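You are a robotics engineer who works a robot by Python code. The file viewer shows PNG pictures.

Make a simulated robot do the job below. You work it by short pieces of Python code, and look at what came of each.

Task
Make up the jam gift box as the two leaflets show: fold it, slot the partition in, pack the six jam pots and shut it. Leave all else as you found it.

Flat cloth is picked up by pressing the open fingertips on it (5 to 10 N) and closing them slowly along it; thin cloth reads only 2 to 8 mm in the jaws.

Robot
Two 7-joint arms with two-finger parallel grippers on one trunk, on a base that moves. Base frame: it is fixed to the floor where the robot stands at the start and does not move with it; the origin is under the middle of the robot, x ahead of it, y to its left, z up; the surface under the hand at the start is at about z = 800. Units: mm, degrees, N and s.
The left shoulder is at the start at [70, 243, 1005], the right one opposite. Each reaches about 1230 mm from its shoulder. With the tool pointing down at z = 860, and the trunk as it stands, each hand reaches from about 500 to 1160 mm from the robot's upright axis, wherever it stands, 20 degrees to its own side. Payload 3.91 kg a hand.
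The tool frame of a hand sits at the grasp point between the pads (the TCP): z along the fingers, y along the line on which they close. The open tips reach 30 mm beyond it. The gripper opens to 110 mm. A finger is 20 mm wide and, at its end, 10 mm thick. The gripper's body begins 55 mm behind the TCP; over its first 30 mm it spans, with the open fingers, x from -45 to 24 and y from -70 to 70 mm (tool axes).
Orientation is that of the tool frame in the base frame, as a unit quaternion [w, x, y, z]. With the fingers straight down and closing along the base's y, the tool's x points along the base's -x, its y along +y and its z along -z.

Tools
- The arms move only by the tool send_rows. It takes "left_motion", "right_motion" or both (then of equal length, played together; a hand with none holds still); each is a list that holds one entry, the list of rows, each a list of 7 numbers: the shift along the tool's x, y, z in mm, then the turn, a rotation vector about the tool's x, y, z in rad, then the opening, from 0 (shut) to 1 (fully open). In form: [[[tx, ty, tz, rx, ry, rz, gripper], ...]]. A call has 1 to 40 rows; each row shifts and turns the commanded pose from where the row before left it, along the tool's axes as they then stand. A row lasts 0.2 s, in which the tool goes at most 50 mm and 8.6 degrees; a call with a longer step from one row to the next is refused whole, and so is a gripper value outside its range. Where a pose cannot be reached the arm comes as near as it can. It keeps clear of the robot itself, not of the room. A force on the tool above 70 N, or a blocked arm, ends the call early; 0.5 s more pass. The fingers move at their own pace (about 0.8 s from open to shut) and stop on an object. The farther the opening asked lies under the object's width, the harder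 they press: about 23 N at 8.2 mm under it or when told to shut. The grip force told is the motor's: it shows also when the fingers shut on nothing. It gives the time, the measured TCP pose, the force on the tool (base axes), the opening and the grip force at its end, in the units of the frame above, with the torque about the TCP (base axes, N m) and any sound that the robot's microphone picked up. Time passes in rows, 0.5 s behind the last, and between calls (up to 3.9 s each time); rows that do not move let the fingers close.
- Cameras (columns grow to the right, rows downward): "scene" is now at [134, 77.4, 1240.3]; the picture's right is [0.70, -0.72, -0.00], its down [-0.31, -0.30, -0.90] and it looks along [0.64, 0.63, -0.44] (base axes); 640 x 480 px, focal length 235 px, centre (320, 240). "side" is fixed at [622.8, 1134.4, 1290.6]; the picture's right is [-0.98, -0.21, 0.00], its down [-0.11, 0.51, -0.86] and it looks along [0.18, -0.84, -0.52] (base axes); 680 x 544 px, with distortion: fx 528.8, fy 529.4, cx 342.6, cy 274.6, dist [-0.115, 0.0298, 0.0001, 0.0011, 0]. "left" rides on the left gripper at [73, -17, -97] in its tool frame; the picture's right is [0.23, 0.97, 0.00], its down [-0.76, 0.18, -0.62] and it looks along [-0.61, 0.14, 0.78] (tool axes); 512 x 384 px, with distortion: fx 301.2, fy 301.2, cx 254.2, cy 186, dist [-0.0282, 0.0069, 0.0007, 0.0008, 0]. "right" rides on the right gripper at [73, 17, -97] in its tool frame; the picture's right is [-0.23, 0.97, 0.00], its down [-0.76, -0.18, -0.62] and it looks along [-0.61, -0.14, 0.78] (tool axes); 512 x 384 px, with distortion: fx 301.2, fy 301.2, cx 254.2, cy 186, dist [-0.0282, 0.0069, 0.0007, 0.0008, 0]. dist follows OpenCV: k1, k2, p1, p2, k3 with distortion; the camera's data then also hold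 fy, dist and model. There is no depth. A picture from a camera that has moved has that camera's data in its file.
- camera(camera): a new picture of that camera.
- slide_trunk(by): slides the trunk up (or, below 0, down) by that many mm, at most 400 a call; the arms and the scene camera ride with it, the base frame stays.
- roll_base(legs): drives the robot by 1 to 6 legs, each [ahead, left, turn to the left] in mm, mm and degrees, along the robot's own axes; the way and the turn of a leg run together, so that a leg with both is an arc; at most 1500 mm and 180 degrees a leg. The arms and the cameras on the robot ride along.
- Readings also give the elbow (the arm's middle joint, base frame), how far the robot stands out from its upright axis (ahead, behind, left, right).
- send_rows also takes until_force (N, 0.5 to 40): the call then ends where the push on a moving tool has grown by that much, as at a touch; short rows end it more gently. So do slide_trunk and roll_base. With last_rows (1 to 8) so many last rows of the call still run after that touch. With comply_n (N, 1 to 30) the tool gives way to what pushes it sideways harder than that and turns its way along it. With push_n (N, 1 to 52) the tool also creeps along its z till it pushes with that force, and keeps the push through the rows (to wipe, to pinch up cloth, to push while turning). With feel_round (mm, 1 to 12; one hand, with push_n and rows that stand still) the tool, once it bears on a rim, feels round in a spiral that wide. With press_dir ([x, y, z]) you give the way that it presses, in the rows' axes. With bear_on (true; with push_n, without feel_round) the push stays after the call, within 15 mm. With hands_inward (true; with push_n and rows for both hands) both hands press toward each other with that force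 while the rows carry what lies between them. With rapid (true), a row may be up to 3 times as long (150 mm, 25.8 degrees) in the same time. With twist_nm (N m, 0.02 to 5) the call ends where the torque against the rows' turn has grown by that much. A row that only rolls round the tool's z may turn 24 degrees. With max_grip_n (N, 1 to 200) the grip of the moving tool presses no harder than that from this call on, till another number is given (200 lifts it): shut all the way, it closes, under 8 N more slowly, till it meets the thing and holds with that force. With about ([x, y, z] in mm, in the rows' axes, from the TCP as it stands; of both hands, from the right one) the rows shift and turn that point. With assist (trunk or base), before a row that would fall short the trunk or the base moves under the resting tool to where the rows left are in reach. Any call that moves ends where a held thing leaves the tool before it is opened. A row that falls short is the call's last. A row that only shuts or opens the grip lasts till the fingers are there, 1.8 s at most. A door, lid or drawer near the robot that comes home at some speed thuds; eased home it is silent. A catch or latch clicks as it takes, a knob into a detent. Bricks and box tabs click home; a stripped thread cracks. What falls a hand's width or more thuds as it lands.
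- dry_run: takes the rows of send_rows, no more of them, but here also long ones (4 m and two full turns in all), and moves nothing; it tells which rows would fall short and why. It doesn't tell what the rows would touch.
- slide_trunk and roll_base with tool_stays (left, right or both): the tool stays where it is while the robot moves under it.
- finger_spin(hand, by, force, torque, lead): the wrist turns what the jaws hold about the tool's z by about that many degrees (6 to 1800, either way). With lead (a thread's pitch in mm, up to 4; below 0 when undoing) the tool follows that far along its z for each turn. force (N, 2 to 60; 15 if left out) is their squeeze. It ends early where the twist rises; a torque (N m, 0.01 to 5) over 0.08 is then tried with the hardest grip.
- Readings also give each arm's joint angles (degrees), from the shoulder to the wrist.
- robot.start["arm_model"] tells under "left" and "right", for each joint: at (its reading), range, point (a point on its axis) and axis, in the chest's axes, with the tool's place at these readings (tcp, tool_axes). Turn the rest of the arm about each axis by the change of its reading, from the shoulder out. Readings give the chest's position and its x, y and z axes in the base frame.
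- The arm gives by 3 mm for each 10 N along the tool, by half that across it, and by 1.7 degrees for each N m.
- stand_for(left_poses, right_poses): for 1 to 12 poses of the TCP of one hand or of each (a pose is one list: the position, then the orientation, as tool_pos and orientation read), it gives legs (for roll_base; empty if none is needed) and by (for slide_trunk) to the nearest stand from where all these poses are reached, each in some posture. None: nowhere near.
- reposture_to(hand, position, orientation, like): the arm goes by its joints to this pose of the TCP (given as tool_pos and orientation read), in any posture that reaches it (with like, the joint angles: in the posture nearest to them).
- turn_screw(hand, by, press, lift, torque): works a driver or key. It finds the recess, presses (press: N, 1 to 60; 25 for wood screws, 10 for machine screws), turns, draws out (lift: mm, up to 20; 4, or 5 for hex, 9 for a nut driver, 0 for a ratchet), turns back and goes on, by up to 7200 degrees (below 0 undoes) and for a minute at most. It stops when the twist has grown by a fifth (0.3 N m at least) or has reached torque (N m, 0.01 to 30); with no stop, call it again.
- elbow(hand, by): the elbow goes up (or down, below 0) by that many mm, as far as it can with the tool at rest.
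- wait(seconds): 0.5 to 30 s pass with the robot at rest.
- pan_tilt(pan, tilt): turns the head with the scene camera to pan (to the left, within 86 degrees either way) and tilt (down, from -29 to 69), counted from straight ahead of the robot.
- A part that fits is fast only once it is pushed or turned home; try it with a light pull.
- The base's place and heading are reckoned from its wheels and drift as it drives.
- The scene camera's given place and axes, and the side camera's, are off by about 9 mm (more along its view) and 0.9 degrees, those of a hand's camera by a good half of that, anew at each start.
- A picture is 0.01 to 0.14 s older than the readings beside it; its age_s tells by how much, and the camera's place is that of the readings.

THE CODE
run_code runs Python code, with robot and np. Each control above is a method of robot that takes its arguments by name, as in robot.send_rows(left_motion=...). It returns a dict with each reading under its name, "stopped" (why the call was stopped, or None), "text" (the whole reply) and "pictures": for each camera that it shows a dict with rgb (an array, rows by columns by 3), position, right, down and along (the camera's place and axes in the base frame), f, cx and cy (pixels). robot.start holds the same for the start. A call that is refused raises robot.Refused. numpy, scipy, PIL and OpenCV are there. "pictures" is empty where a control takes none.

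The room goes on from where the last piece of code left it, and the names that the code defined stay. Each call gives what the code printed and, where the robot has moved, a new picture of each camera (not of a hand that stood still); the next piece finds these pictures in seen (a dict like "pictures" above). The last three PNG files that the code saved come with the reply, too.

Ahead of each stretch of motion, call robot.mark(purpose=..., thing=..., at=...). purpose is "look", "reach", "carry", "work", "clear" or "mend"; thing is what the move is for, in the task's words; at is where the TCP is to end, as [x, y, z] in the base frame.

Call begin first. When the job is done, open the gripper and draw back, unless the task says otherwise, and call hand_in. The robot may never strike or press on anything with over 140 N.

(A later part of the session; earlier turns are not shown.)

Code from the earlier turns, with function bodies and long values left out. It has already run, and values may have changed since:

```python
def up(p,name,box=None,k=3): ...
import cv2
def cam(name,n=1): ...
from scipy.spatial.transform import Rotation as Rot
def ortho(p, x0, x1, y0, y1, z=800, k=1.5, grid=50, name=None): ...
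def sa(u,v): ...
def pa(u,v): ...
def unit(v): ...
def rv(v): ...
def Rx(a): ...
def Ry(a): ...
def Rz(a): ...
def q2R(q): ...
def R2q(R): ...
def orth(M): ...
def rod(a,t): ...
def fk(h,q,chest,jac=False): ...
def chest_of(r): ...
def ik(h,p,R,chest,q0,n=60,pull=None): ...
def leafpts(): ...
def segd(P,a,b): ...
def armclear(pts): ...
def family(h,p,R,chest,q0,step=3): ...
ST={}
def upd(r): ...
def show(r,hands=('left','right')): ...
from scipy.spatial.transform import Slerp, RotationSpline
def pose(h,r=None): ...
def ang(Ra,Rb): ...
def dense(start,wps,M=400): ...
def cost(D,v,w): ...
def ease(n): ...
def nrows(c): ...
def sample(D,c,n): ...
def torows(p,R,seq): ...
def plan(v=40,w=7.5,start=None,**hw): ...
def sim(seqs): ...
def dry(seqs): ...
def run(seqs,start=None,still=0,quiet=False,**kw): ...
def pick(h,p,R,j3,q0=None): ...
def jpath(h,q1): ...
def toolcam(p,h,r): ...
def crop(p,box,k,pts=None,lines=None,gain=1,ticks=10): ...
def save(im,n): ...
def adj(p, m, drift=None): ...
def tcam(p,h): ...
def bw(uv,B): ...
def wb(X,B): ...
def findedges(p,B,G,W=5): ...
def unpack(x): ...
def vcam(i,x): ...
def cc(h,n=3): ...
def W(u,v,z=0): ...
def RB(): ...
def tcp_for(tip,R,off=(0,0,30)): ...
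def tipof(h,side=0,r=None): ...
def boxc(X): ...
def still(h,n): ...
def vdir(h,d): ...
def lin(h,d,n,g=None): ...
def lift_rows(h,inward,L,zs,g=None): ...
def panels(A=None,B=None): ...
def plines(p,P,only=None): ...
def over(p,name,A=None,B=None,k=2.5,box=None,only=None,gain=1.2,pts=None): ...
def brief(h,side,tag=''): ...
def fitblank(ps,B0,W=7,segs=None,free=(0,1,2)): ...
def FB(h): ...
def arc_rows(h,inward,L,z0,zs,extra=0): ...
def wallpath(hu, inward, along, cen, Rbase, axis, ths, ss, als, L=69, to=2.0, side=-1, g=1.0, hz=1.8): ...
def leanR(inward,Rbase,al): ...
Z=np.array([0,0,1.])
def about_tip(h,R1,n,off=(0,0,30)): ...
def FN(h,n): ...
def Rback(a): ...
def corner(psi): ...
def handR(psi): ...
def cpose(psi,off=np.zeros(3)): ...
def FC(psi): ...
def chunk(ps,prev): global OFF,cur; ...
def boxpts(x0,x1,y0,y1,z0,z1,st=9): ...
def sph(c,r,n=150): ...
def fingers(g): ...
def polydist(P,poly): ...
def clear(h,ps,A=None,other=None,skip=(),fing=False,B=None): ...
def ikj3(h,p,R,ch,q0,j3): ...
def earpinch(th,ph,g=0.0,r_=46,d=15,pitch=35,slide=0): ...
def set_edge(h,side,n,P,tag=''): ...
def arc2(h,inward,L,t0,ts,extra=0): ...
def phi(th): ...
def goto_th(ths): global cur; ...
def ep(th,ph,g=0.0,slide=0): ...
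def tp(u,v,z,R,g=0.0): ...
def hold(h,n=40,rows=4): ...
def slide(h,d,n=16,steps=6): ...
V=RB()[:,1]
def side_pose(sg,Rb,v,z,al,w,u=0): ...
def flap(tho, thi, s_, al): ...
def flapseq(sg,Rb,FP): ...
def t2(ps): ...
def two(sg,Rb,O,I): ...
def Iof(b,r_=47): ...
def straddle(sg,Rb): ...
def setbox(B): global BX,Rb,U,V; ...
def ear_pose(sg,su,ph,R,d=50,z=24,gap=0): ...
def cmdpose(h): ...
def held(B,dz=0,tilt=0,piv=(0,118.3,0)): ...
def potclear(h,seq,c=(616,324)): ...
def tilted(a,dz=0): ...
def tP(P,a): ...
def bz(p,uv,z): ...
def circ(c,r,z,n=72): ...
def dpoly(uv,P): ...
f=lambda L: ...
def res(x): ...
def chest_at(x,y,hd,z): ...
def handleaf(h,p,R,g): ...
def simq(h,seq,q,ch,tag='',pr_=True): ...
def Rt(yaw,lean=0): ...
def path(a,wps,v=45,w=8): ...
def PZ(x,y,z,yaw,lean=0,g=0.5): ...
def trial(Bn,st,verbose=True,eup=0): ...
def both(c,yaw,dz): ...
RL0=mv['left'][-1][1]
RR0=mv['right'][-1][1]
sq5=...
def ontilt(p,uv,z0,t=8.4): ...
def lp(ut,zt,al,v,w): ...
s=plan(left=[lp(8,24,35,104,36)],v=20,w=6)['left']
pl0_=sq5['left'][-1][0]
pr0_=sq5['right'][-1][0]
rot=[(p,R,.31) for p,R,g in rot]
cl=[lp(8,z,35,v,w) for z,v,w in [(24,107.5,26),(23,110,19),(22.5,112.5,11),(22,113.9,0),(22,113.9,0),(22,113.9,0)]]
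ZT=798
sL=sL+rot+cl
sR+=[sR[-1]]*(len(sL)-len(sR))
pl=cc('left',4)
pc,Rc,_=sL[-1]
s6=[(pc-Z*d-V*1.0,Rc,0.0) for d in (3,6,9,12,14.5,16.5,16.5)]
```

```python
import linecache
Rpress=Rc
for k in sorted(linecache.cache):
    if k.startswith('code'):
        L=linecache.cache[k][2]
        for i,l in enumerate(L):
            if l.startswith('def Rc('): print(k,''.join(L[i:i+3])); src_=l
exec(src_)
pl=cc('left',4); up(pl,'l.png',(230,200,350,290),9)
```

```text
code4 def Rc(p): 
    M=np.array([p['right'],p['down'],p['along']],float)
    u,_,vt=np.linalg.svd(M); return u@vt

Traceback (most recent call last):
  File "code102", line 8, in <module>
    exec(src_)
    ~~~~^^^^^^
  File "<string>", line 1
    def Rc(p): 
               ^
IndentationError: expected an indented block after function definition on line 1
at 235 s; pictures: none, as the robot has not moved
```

```python
def Rc(p):
    M=np.array([p['right'],p['down'],p['along']],float)
    u,_,vt=np.linalg.svd(M); return u@vt
pl=cc('left',4); up(pl,'l.png',(230,200,350,290),9)
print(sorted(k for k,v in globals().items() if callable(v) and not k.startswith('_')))
```

```text
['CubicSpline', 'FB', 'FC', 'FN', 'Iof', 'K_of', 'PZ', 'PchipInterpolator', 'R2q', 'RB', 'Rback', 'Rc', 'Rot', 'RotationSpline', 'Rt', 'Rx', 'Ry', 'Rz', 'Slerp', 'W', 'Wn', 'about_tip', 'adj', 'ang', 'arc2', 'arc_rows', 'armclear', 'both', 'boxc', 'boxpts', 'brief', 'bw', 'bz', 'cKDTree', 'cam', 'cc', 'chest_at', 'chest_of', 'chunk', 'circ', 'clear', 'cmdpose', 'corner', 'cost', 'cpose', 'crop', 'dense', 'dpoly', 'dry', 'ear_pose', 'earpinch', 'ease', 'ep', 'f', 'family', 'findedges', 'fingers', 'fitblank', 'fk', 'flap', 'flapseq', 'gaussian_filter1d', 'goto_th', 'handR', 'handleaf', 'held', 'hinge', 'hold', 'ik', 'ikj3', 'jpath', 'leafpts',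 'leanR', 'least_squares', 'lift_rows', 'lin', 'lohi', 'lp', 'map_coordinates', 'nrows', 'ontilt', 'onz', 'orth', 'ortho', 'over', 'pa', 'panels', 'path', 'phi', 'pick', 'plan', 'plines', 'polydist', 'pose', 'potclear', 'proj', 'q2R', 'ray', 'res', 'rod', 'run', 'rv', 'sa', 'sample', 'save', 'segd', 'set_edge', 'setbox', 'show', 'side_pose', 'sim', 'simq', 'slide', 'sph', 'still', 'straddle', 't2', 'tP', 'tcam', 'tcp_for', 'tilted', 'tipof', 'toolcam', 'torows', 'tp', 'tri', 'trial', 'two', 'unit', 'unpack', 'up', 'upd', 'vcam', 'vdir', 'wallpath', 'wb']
at 235 s; pictures: l.png
```

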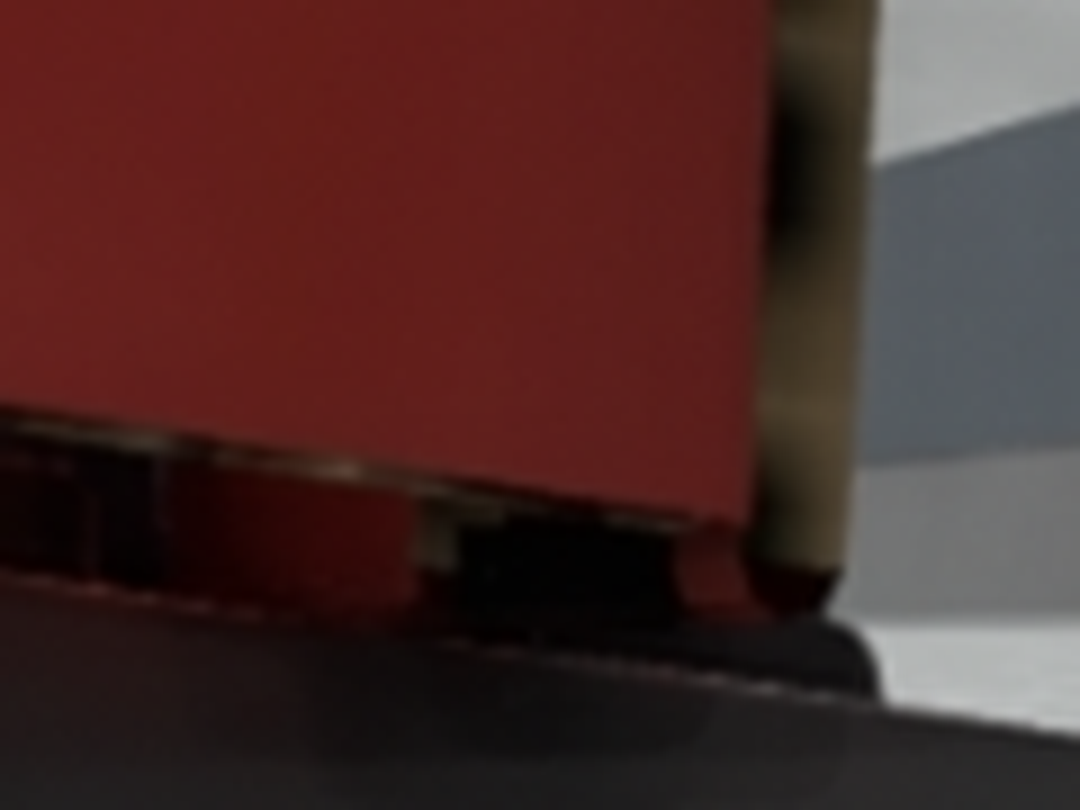

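```python
pb=s6[-1][0]
s7=[(pb+Z*d,Rpress,g) for d,g in [(-2,0),(-3.5,0),(-3.5,.15),(-3,.25),(0,.28),(5,.28),(10,.28),(15,.28),(19,.28)]]
robot.mark(purpose='clear',thing='left side wall of the box',at=[float(x) for x in s7[-1][0]])
r=run({'left':s7},start={'left':(pb,Rpress)})
pl=cc('left',4); up(pl,'l.png',(180,150,380,290),6)
```

```text
t 237.4 stopped: None
  left p [751.0, 631.7, 848.7] z [0.572, -0.001, -0.82] y [0.002, 1.0, 0.001] F [0.4, -0.8, 0.1] M [-0.02, 0.02, 0.03] open 30.5 g 0.0
     q [72.0, 31.0, -109.0, 118.4, 28.6, -87.3, 114.7] elb [757.6, 1096.4, 1164.7] leafclear 394
  right p [760.1, 403.0, 845.6] z [-0.002, 0.002, -1.0] y [0.006, 1.0, 0.002] F [-1.5, -0.7, 2.5] M [0.01, -0.16, -0.05] open 9.2 g 23.2
     q [90.5, 38.7, -122.9, 105.3, -99.6, 58.3, -125.6] elb [474.0, 85.2, 1309.8] leafclear 79
  >> left joints allow a turn about the tool's z of: [320.0, -140.0]
   miss left [ 0.2  1.3 -0.9] 0.14
at 237 s; pictures: scene, left, side, l.png
```

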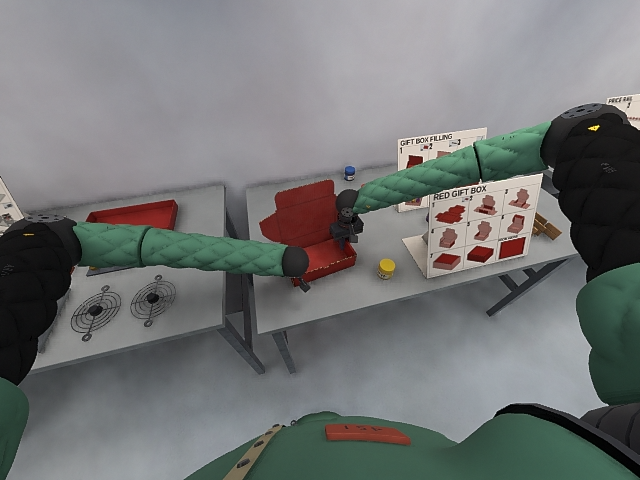

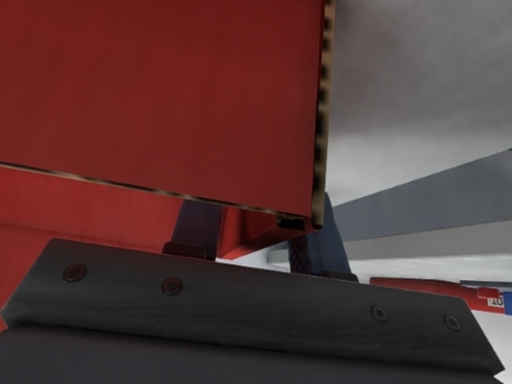

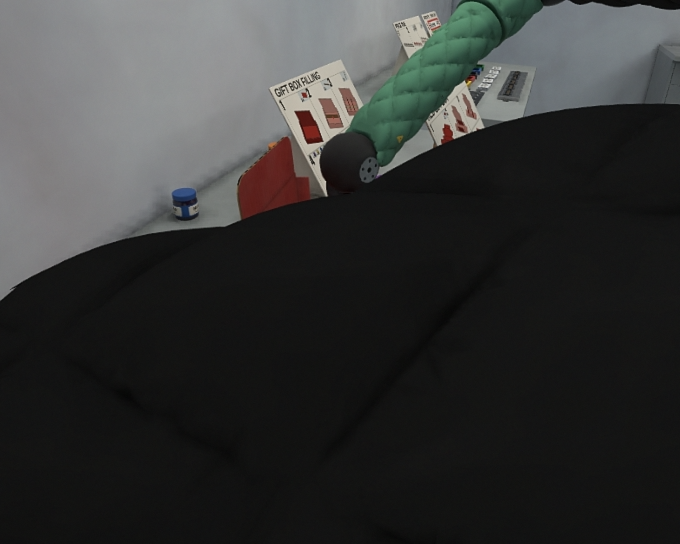

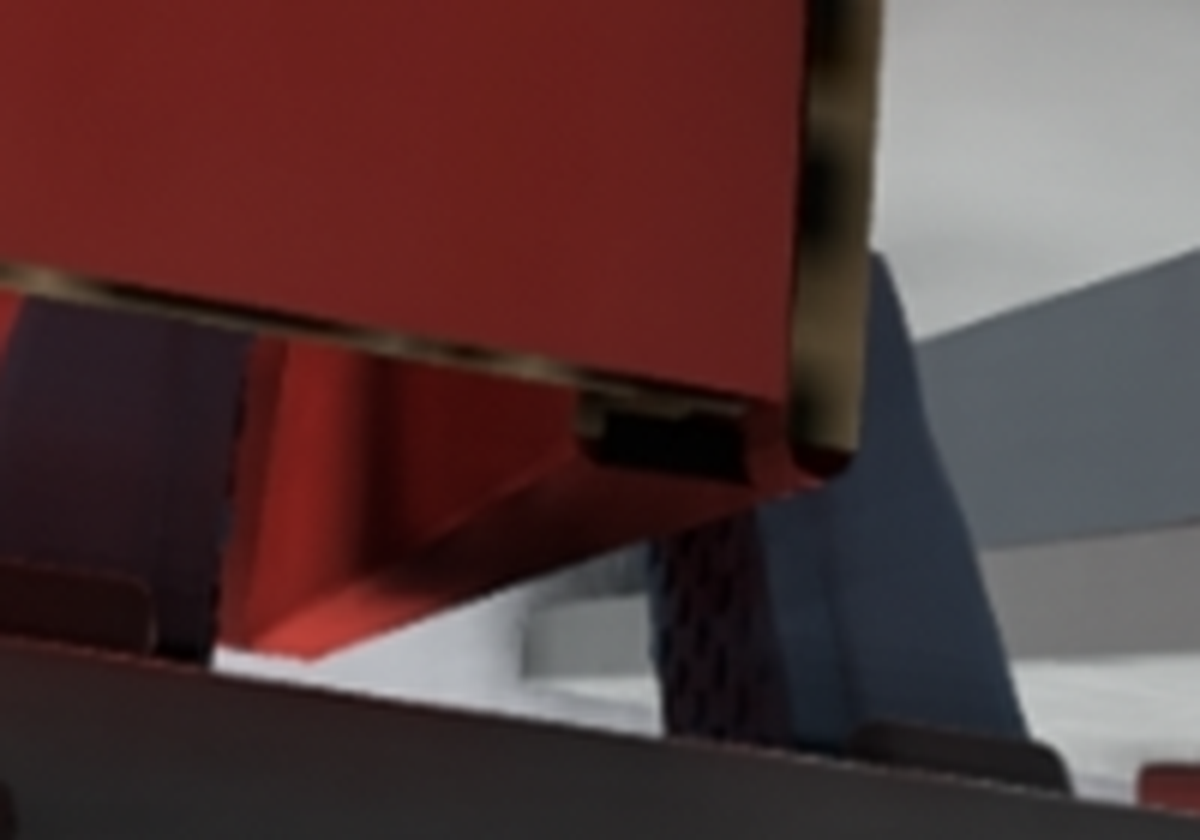

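```python
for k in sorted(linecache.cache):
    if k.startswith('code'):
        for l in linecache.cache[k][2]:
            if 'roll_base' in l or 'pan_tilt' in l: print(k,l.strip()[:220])
def leg_to(st):
    x,y,hd=ST['robot x, y, heading']; D=np.radians(st[2]-hd); d=(Rz(-hd)@np.array([st[0]-x,st[1]-y,0]))[:2]
    A=np.array([[np.sin(D),-(1-np.cos(D))],[1-np.cos(D),np.sin(D)]])/D if abs(D)>1e-4 else np.eye(2)
    return [*map(float,np.linalg.solve(A,d)),float(st[2]-hd)]
def pre(ps,st):   # pose now that becomes ps after driving to st
    x,y,hd=ST['robot x, y, heading']; T=Rz(hd-st[2]); return (np.array([x,y,0])+T@(ps[0]-np.array([st[0],st[1],0])),T@ps[1],ps[2])
ZT=800
ST1=(145,110,18); print(leg_to(ST1))
Ltgt=(W(-10,190,270),Rt(-80),.27); Rtgt=PZ(760,-120,1150,0,0,.27)
print(pre(Ltgt,ST1)[0],pre(Rtgt,ST1)[0])
ch0=chest_of(ST); ch0=(ch0[0]+Z*150,ch0[1]); ch=chest_at(*ST1,ch0[0][2])
qs={}
for h,t in(('left',Ltgt),('right',Rtgt)):
    p,R=pose(h); p=p+Z*150; t0=pre(t,ST1)
    s=path((p,R,.27),[(p+(t0[0]-p)*np.array([.3,.3,.8]),Slerp([0,1],Rot.from_matrix([R,t0[1]]))(.3).as_matrix(),.27),t0]); qs[h],_=simq(h,s,ST[h+'_joint angles'],ch0,'pre')
q=qs['right']; cur=Rtgt
for tag,wps in [('long',[PZ(690,-340,1130,-5),PZ(620,-413,1000,-9.5),PZ(620,-413,865,-9.5)]),
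    ('long>box',[PZ(620,-413,1000,-9.5),PZ(700,-300,1180,-20),PZ(740,150,1180,-70),(W(0,-60,200),Rt(-90),0),(W(0,-60,68),Rt(-90),0)]),
    ('short',[(W(0,-60,200),Rt(-90),0),PZ(740,150,1160,-70),PZ(680,-300,1160,-20),PZ(566,-363,1000,-9),PZ(566,-363,865,-9)]),
    ('short>box',[PZ(566,-363,1000,-9.5),PZ(680,-300,1180,0),PZ(740,150,1180,0),(W(0,35,200),Rt(0),0),(W(0,35,68),Rt(0),0)]),
    ('orange',[(W(0,35,200),Rt(0),0),PZ(800,150,1160,-30),PZ(1070,-200,1140,-99,12),PZ(1085,-205,877,-99,12)]),
    ('or>box',[PZ(1075,-205,1170,-99,12),PZ(800,150,1180,-30,12),(W(35,0,200),Rt(0,12),.5),(W(35,0,90),Rt(0,12),.5)])]:
    s=path(cur,wps,v=70,w=12); q,_=simq('right',s,q,ch,tag); cur=s[-1]
q=qs['left']; cur=Ltgt
for tag,wps in [('steady',[(W(0,100,150),Rt(-90,25),.2),(W(0,75,62),Rt(-90,30),.1)]),('yellow',[(W(0,100,170),Rt(-80,20),.1),PZ(600,340,1000,-30),PZ(608,321,877,-20)]),
   ('y>box',[PZ(610,330,980,-20),(W(-35,0,180),Rt(0),.5),(W(-35,0,90),Rt(0),.5)]),('red',[(W(-35,0,180),Rt(0),.5),PZ(760,290,1000,0,12),PZ(1000,180,980,0,12),PZ(1015,170,877,0,12)])]:
    s=path(cur,wps,v=70,w=12); q,_=simq('left',s,q,ch,tag); cur=s[-1]
```

```text
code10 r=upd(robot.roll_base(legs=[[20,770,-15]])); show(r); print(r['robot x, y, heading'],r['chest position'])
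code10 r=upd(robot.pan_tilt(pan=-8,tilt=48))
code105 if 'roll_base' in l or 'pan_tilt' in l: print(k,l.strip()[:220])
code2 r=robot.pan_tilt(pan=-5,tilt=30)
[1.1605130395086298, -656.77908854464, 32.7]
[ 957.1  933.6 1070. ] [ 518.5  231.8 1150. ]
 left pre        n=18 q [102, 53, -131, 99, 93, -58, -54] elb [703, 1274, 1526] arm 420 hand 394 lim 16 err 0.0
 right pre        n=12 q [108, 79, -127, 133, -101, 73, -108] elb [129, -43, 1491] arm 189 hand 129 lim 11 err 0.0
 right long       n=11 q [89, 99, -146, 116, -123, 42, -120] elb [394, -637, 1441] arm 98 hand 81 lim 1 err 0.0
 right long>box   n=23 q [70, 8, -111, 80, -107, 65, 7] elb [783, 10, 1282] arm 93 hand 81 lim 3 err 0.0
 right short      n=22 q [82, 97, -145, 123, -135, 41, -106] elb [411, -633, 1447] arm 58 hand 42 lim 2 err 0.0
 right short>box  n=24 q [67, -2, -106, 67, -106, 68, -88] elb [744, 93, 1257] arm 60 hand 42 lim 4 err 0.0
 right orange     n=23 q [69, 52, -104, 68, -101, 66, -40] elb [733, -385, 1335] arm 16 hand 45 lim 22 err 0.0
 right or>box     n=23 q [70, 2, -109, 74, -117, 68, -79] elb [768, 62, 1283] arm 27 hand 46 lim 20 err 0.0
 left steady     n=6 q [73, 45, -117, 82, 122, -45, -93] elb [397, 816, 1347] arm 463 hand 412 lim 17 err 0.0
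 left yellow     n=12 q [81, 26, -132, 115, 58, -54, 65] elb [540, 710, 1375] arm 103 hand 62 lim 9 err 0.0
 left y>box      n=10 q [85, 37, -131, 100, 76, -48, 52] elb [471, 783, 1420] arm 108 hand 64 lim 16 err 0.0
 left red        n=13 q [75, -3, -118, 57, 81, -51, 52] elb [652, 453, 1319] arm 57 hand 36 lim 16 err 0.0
at 237 s; pictures: none, as the robot has not moved
```

```python
robot.mark(purpose='clear',thing='side walls of the box',at=[760.,403.,996.])
pr1=sR[-1][0]
r=run({'right':[(pr1+Z*1,RR0,.27),(pr1+Z*3,RR0,.27)]},start={'right':(pr1,RR0)},quiet=True)
r=upd(robot.slide_trunk(by=150)); show(r); print(r['chest position'],r['trunk travel left (down, up)'])
Rtgt=PZ(790,-30,1150,0,0,.27)
wp={}
for h,t in(('left',Ltgt),('right',Rtgt)):
    p,R=pose(h); t0=pre(t,ST1)
    wp[h]=[(p+(t0[0]-p)*np.array([.3,.3,.8]),Slerp([0,1],Rot.from_matrix([R,t0[1]]))(.3).as_matrix(),.27),t0]
sq=plan(v=45,w=8.3,**wp); sim(sq)
for ps_ in sq['left'][::3]: print(clear('left',ps_))
pr=cc('right',4); over(pr,'r.png',k=2.2,box=(0,0,512,300))
pl=cc('left',4); over(pl,'l.png',k=2.2,box=(0,0,512,300))
```

```text
t 240.5 stopped: None
  left p [750.8, 630.5, 996.9] z [0.572, -0.001, -0.82] y [0.002, 1.0, 0.001] F [0.1, 0.3, -0.8] M [-0.02, -0.01, -0.02] open 30.5 g 0.1
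     q [72.4, 30.9, -109.3, 118.7, 28.8, -87.3, 115.0] elb [759.5, 1095.9, 1315.6] leafclear 412
  right p [762.2, 403.3, 996.2] z [-0.008, -0.002, -1.0] y [0.004, 1.0, -0.002] F [-0.8, -0.8, 0.2] M [0.01, 0.0, -0.05] open 29.9 g 0.0
     q [90.9, 38.5, -123.0, 105.5, -99.4, 58.8, -125.3] elb [474.4, 86.6, 1461.4] leafclear 189
[138.2, 751.9, 1472.6] [-921.0, 19.0]
 sim left 17 rows q [ 102.4   52.6 -131.5   99.4   93.1  -57.5  -54.4] elb [ 703.6 1273.2 1526.7] minclear 419 err 0.0
 sim right 17 rows q [ 105.3   65.3 -124.8  128.5  -98.4   70.   -99.6] elb [ 250.8  -29.7 1515.8] minclear 188 err 0.0
body tuck 129 | fing wingL 79 | table 223/170.7 | hand 96
body tuck 119 | fing wingL 59 | table 269/206.6 | hand 149
body tuck 133 | fing wingL 66 | table 290/224.0 | hand 226
body wingL 166 | fing wingL 119 | table 302/230.5 | hand 309
body wingL 222 | fing wingL 194 | table 315/236.1 | hand 390
body wingL 265 | fing wingL 256 | table 324/239.7 | hand 448
at 240 s; pictures: scene, right, left, side, r.png, l.png
```

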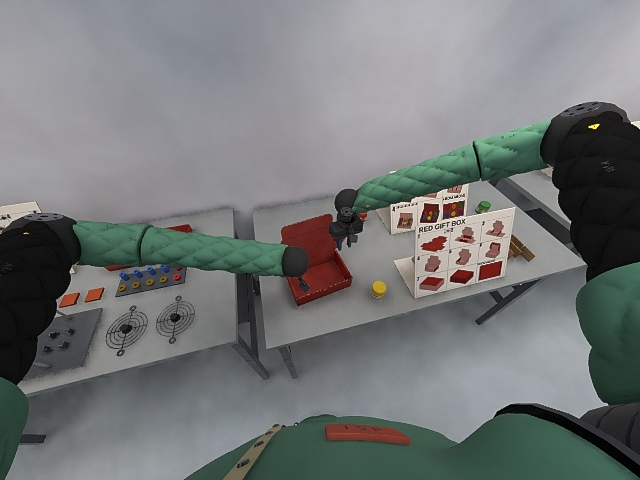

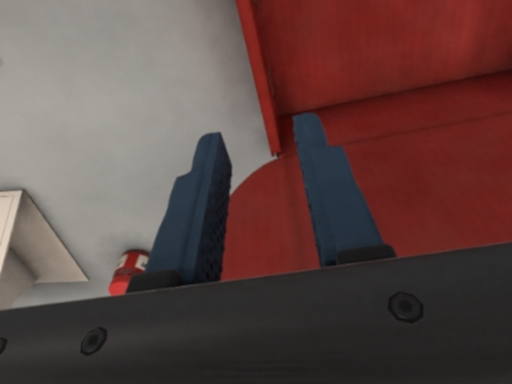

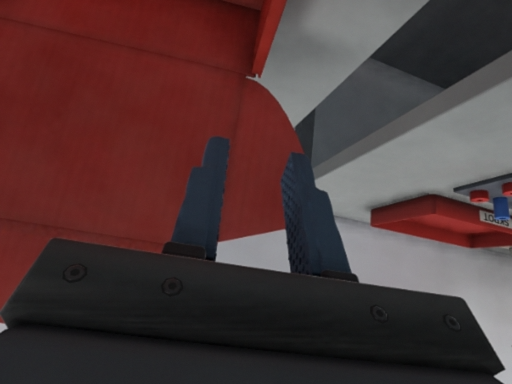

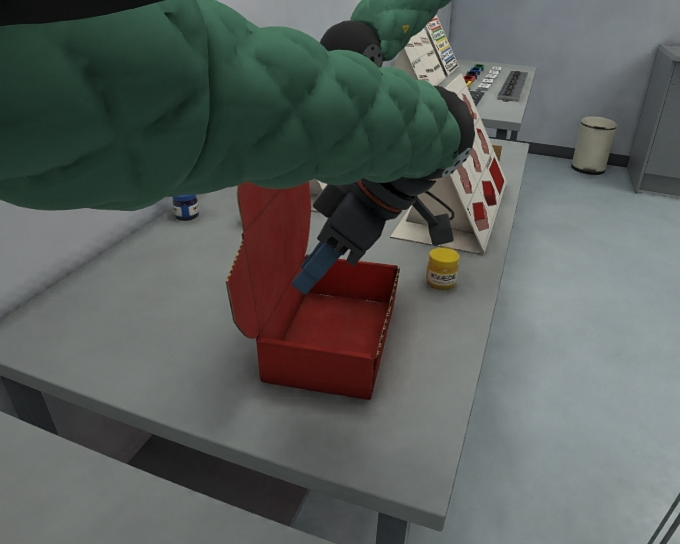

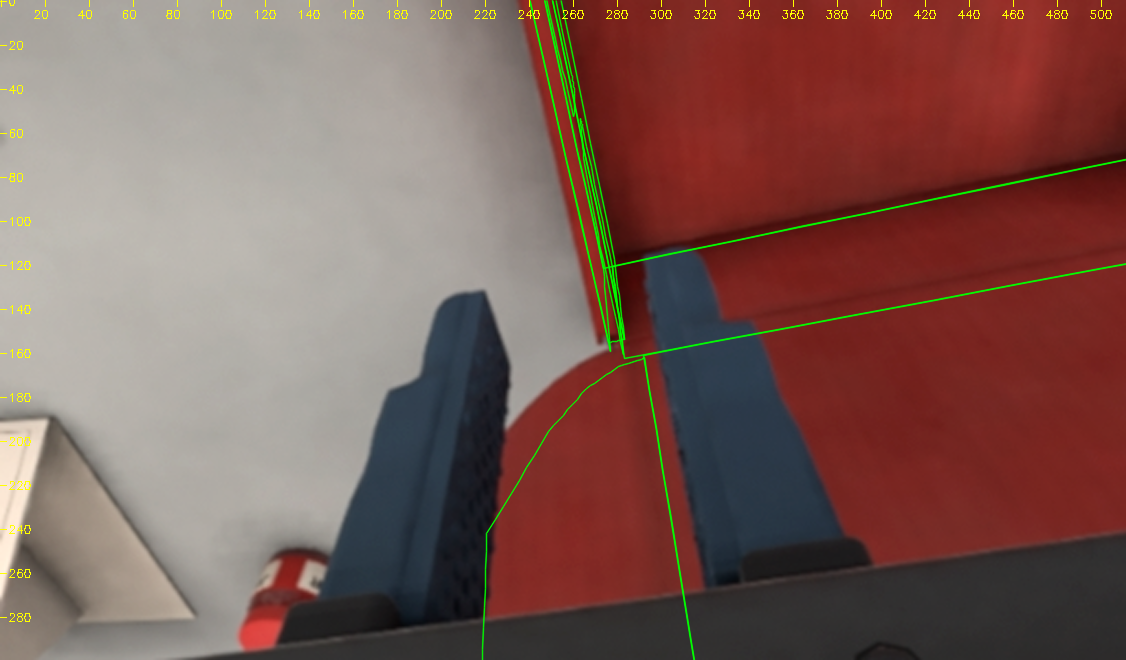

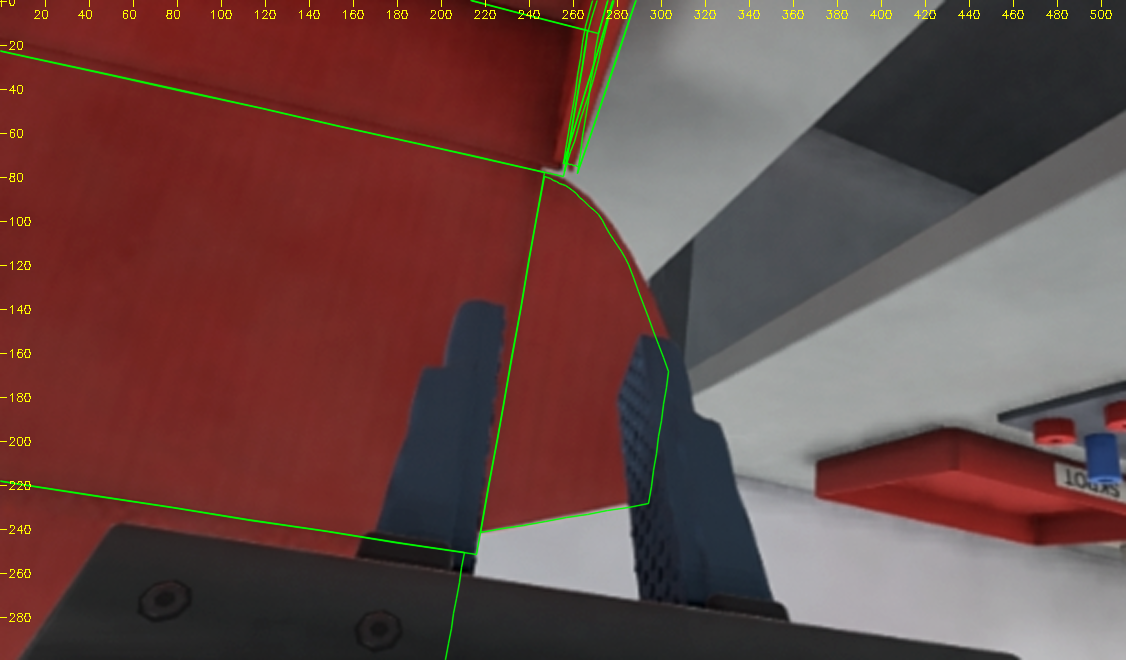

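```python
Sref=cc('side',4)
robot.mark(purpose='reach',thing='long partition strip',at=[790.,-30.,1150.])
r=run(sq,quiet=True); print(r['stopped'])
r=upd(robot.roll_base(legs=[leg_to(ST1)])); show(r); print(r['robot x, y, heading'],r['chest position'])
r=upd(robot.pan_tilt(pan=-30,tilt=50))
P5=cam('scene',5); S5=cc('side',5); L5=cc('left',5); R5=cc('right',5)
up(P5,'sc.png',(0,0,640,480),2); over(L5,'l.png',k=2.2,box=(0,0,512,300)); up(R5,'r.png',(0,0,512,384),2)
```

```text
None
t 249.0 stopped: None
  left p [735.8, 727.7, 1072.8] z [0.007, 0.005, -1.0] y [0.983, 0.183, 0.007] F [-0.9, -1.3, 0.0] M [0.01, -0.01, -0.02] open 30.5 g 0.0
     q [94.6, 56.0, -120.5, 100.2, 87.1, -62.8, -53.2] elb [306.9, 886.4, 1493.6] leafclear 532
  right p [782.0, -11.5, 1149.5] z [0.008, 0.004, -1.0] y [-0.012, 1.0, 0.004] F [0.5, -0.2, -0.9] M [0.01, 0.03, -0.01] open 29.9 g 0.1
     q [102.1, 66.7, -122.3, 129.2, -100.9, 70.2, -99.4] elb [661.1, -471.6, 1514.7] leafclear 248
[134.9, 123.6, 18.0] [151.3, 124.7, 1485.1]
at 250 s; pictures: scene, right, left, side, sc.png, l.png, r.png
```

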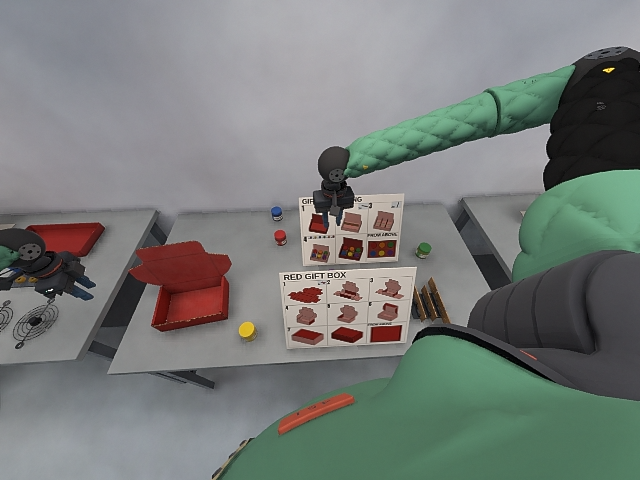

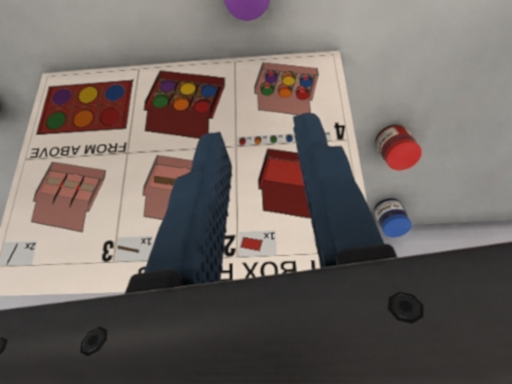

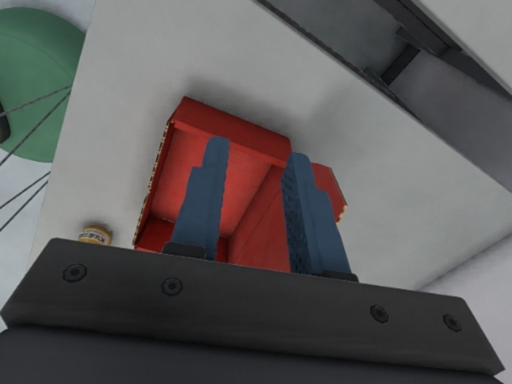

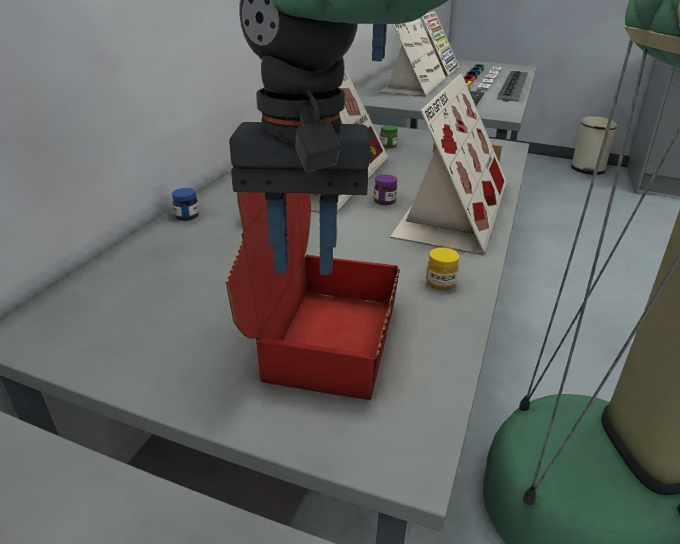

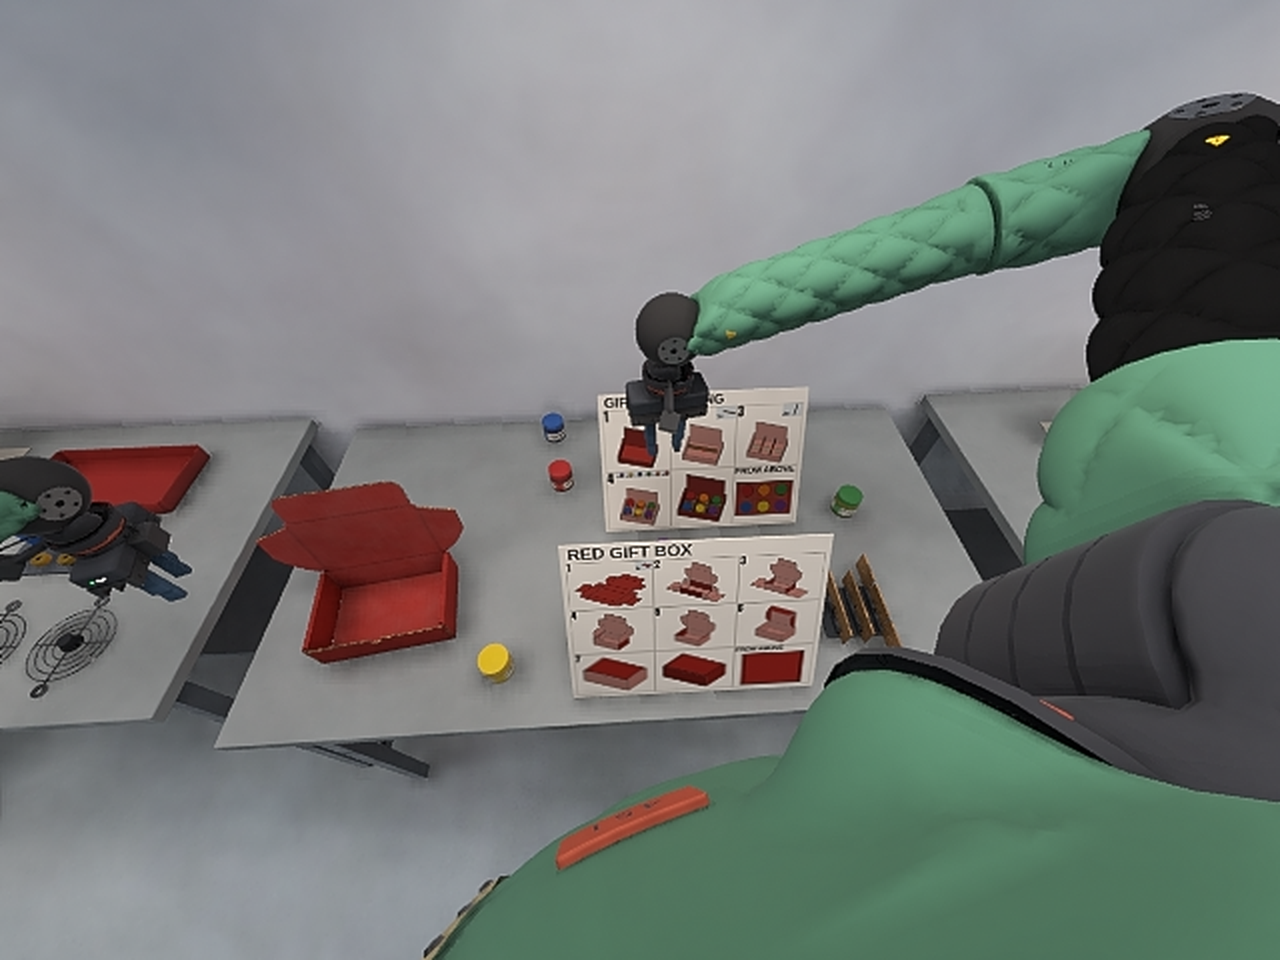

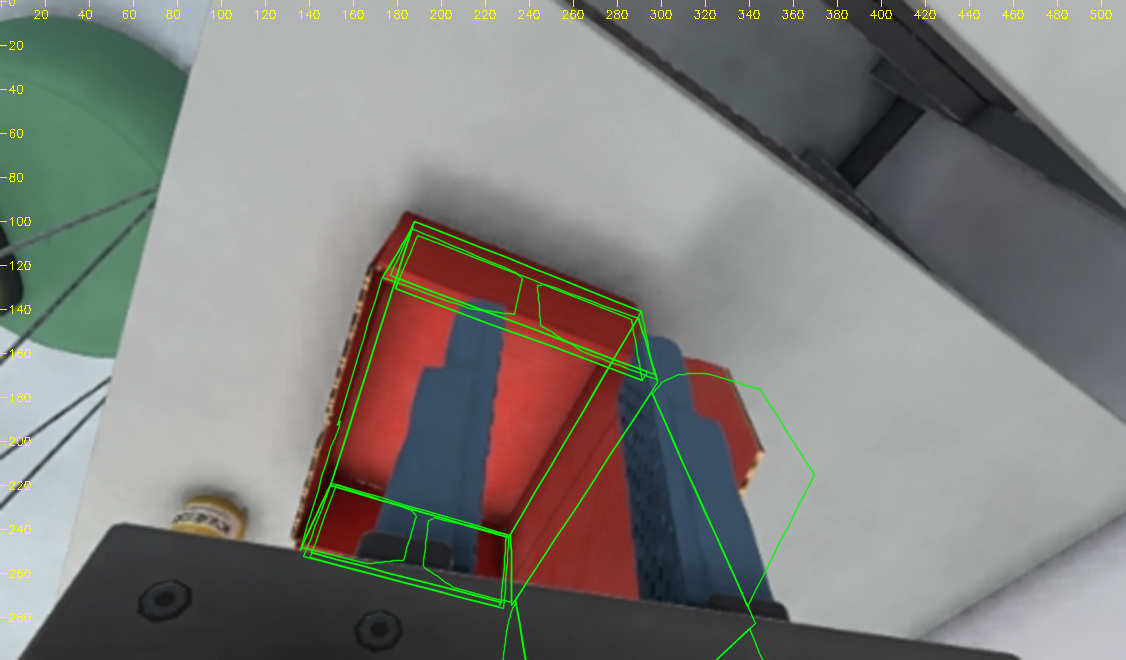

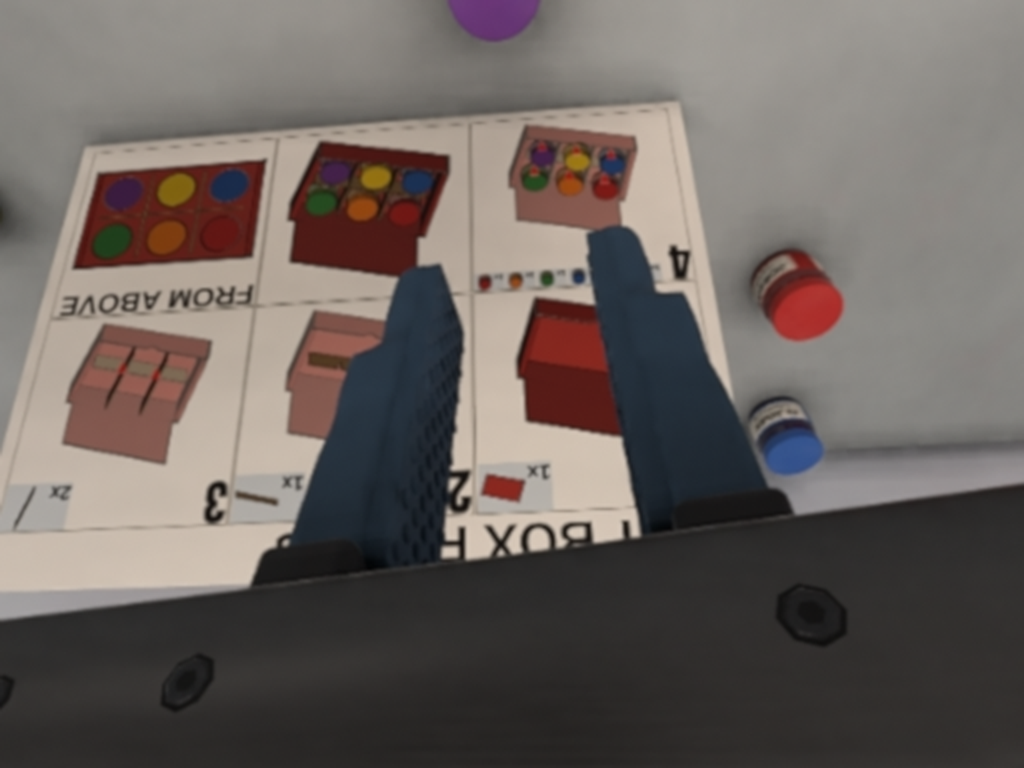

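```python
R5=cc('right',8)
im=cv2.resize(np.ascontiguousarray(R5['rgb'][40:300,0:380][::-1,::-1]),None,fx=4,fy=4,interpolation=cv2.INTER_CUBIC); save(im,'r.png')
im=crop(L5,(125,85,355,265),6,gain=1.3,ticks=10); save(im,'l.png')
im=crop(S5,(215,170,470,410),5,gain=1.4,ticks=10); save(im,'s.png')
```

```text
at 250 s; pictures: r.png, l.png, s.png
```

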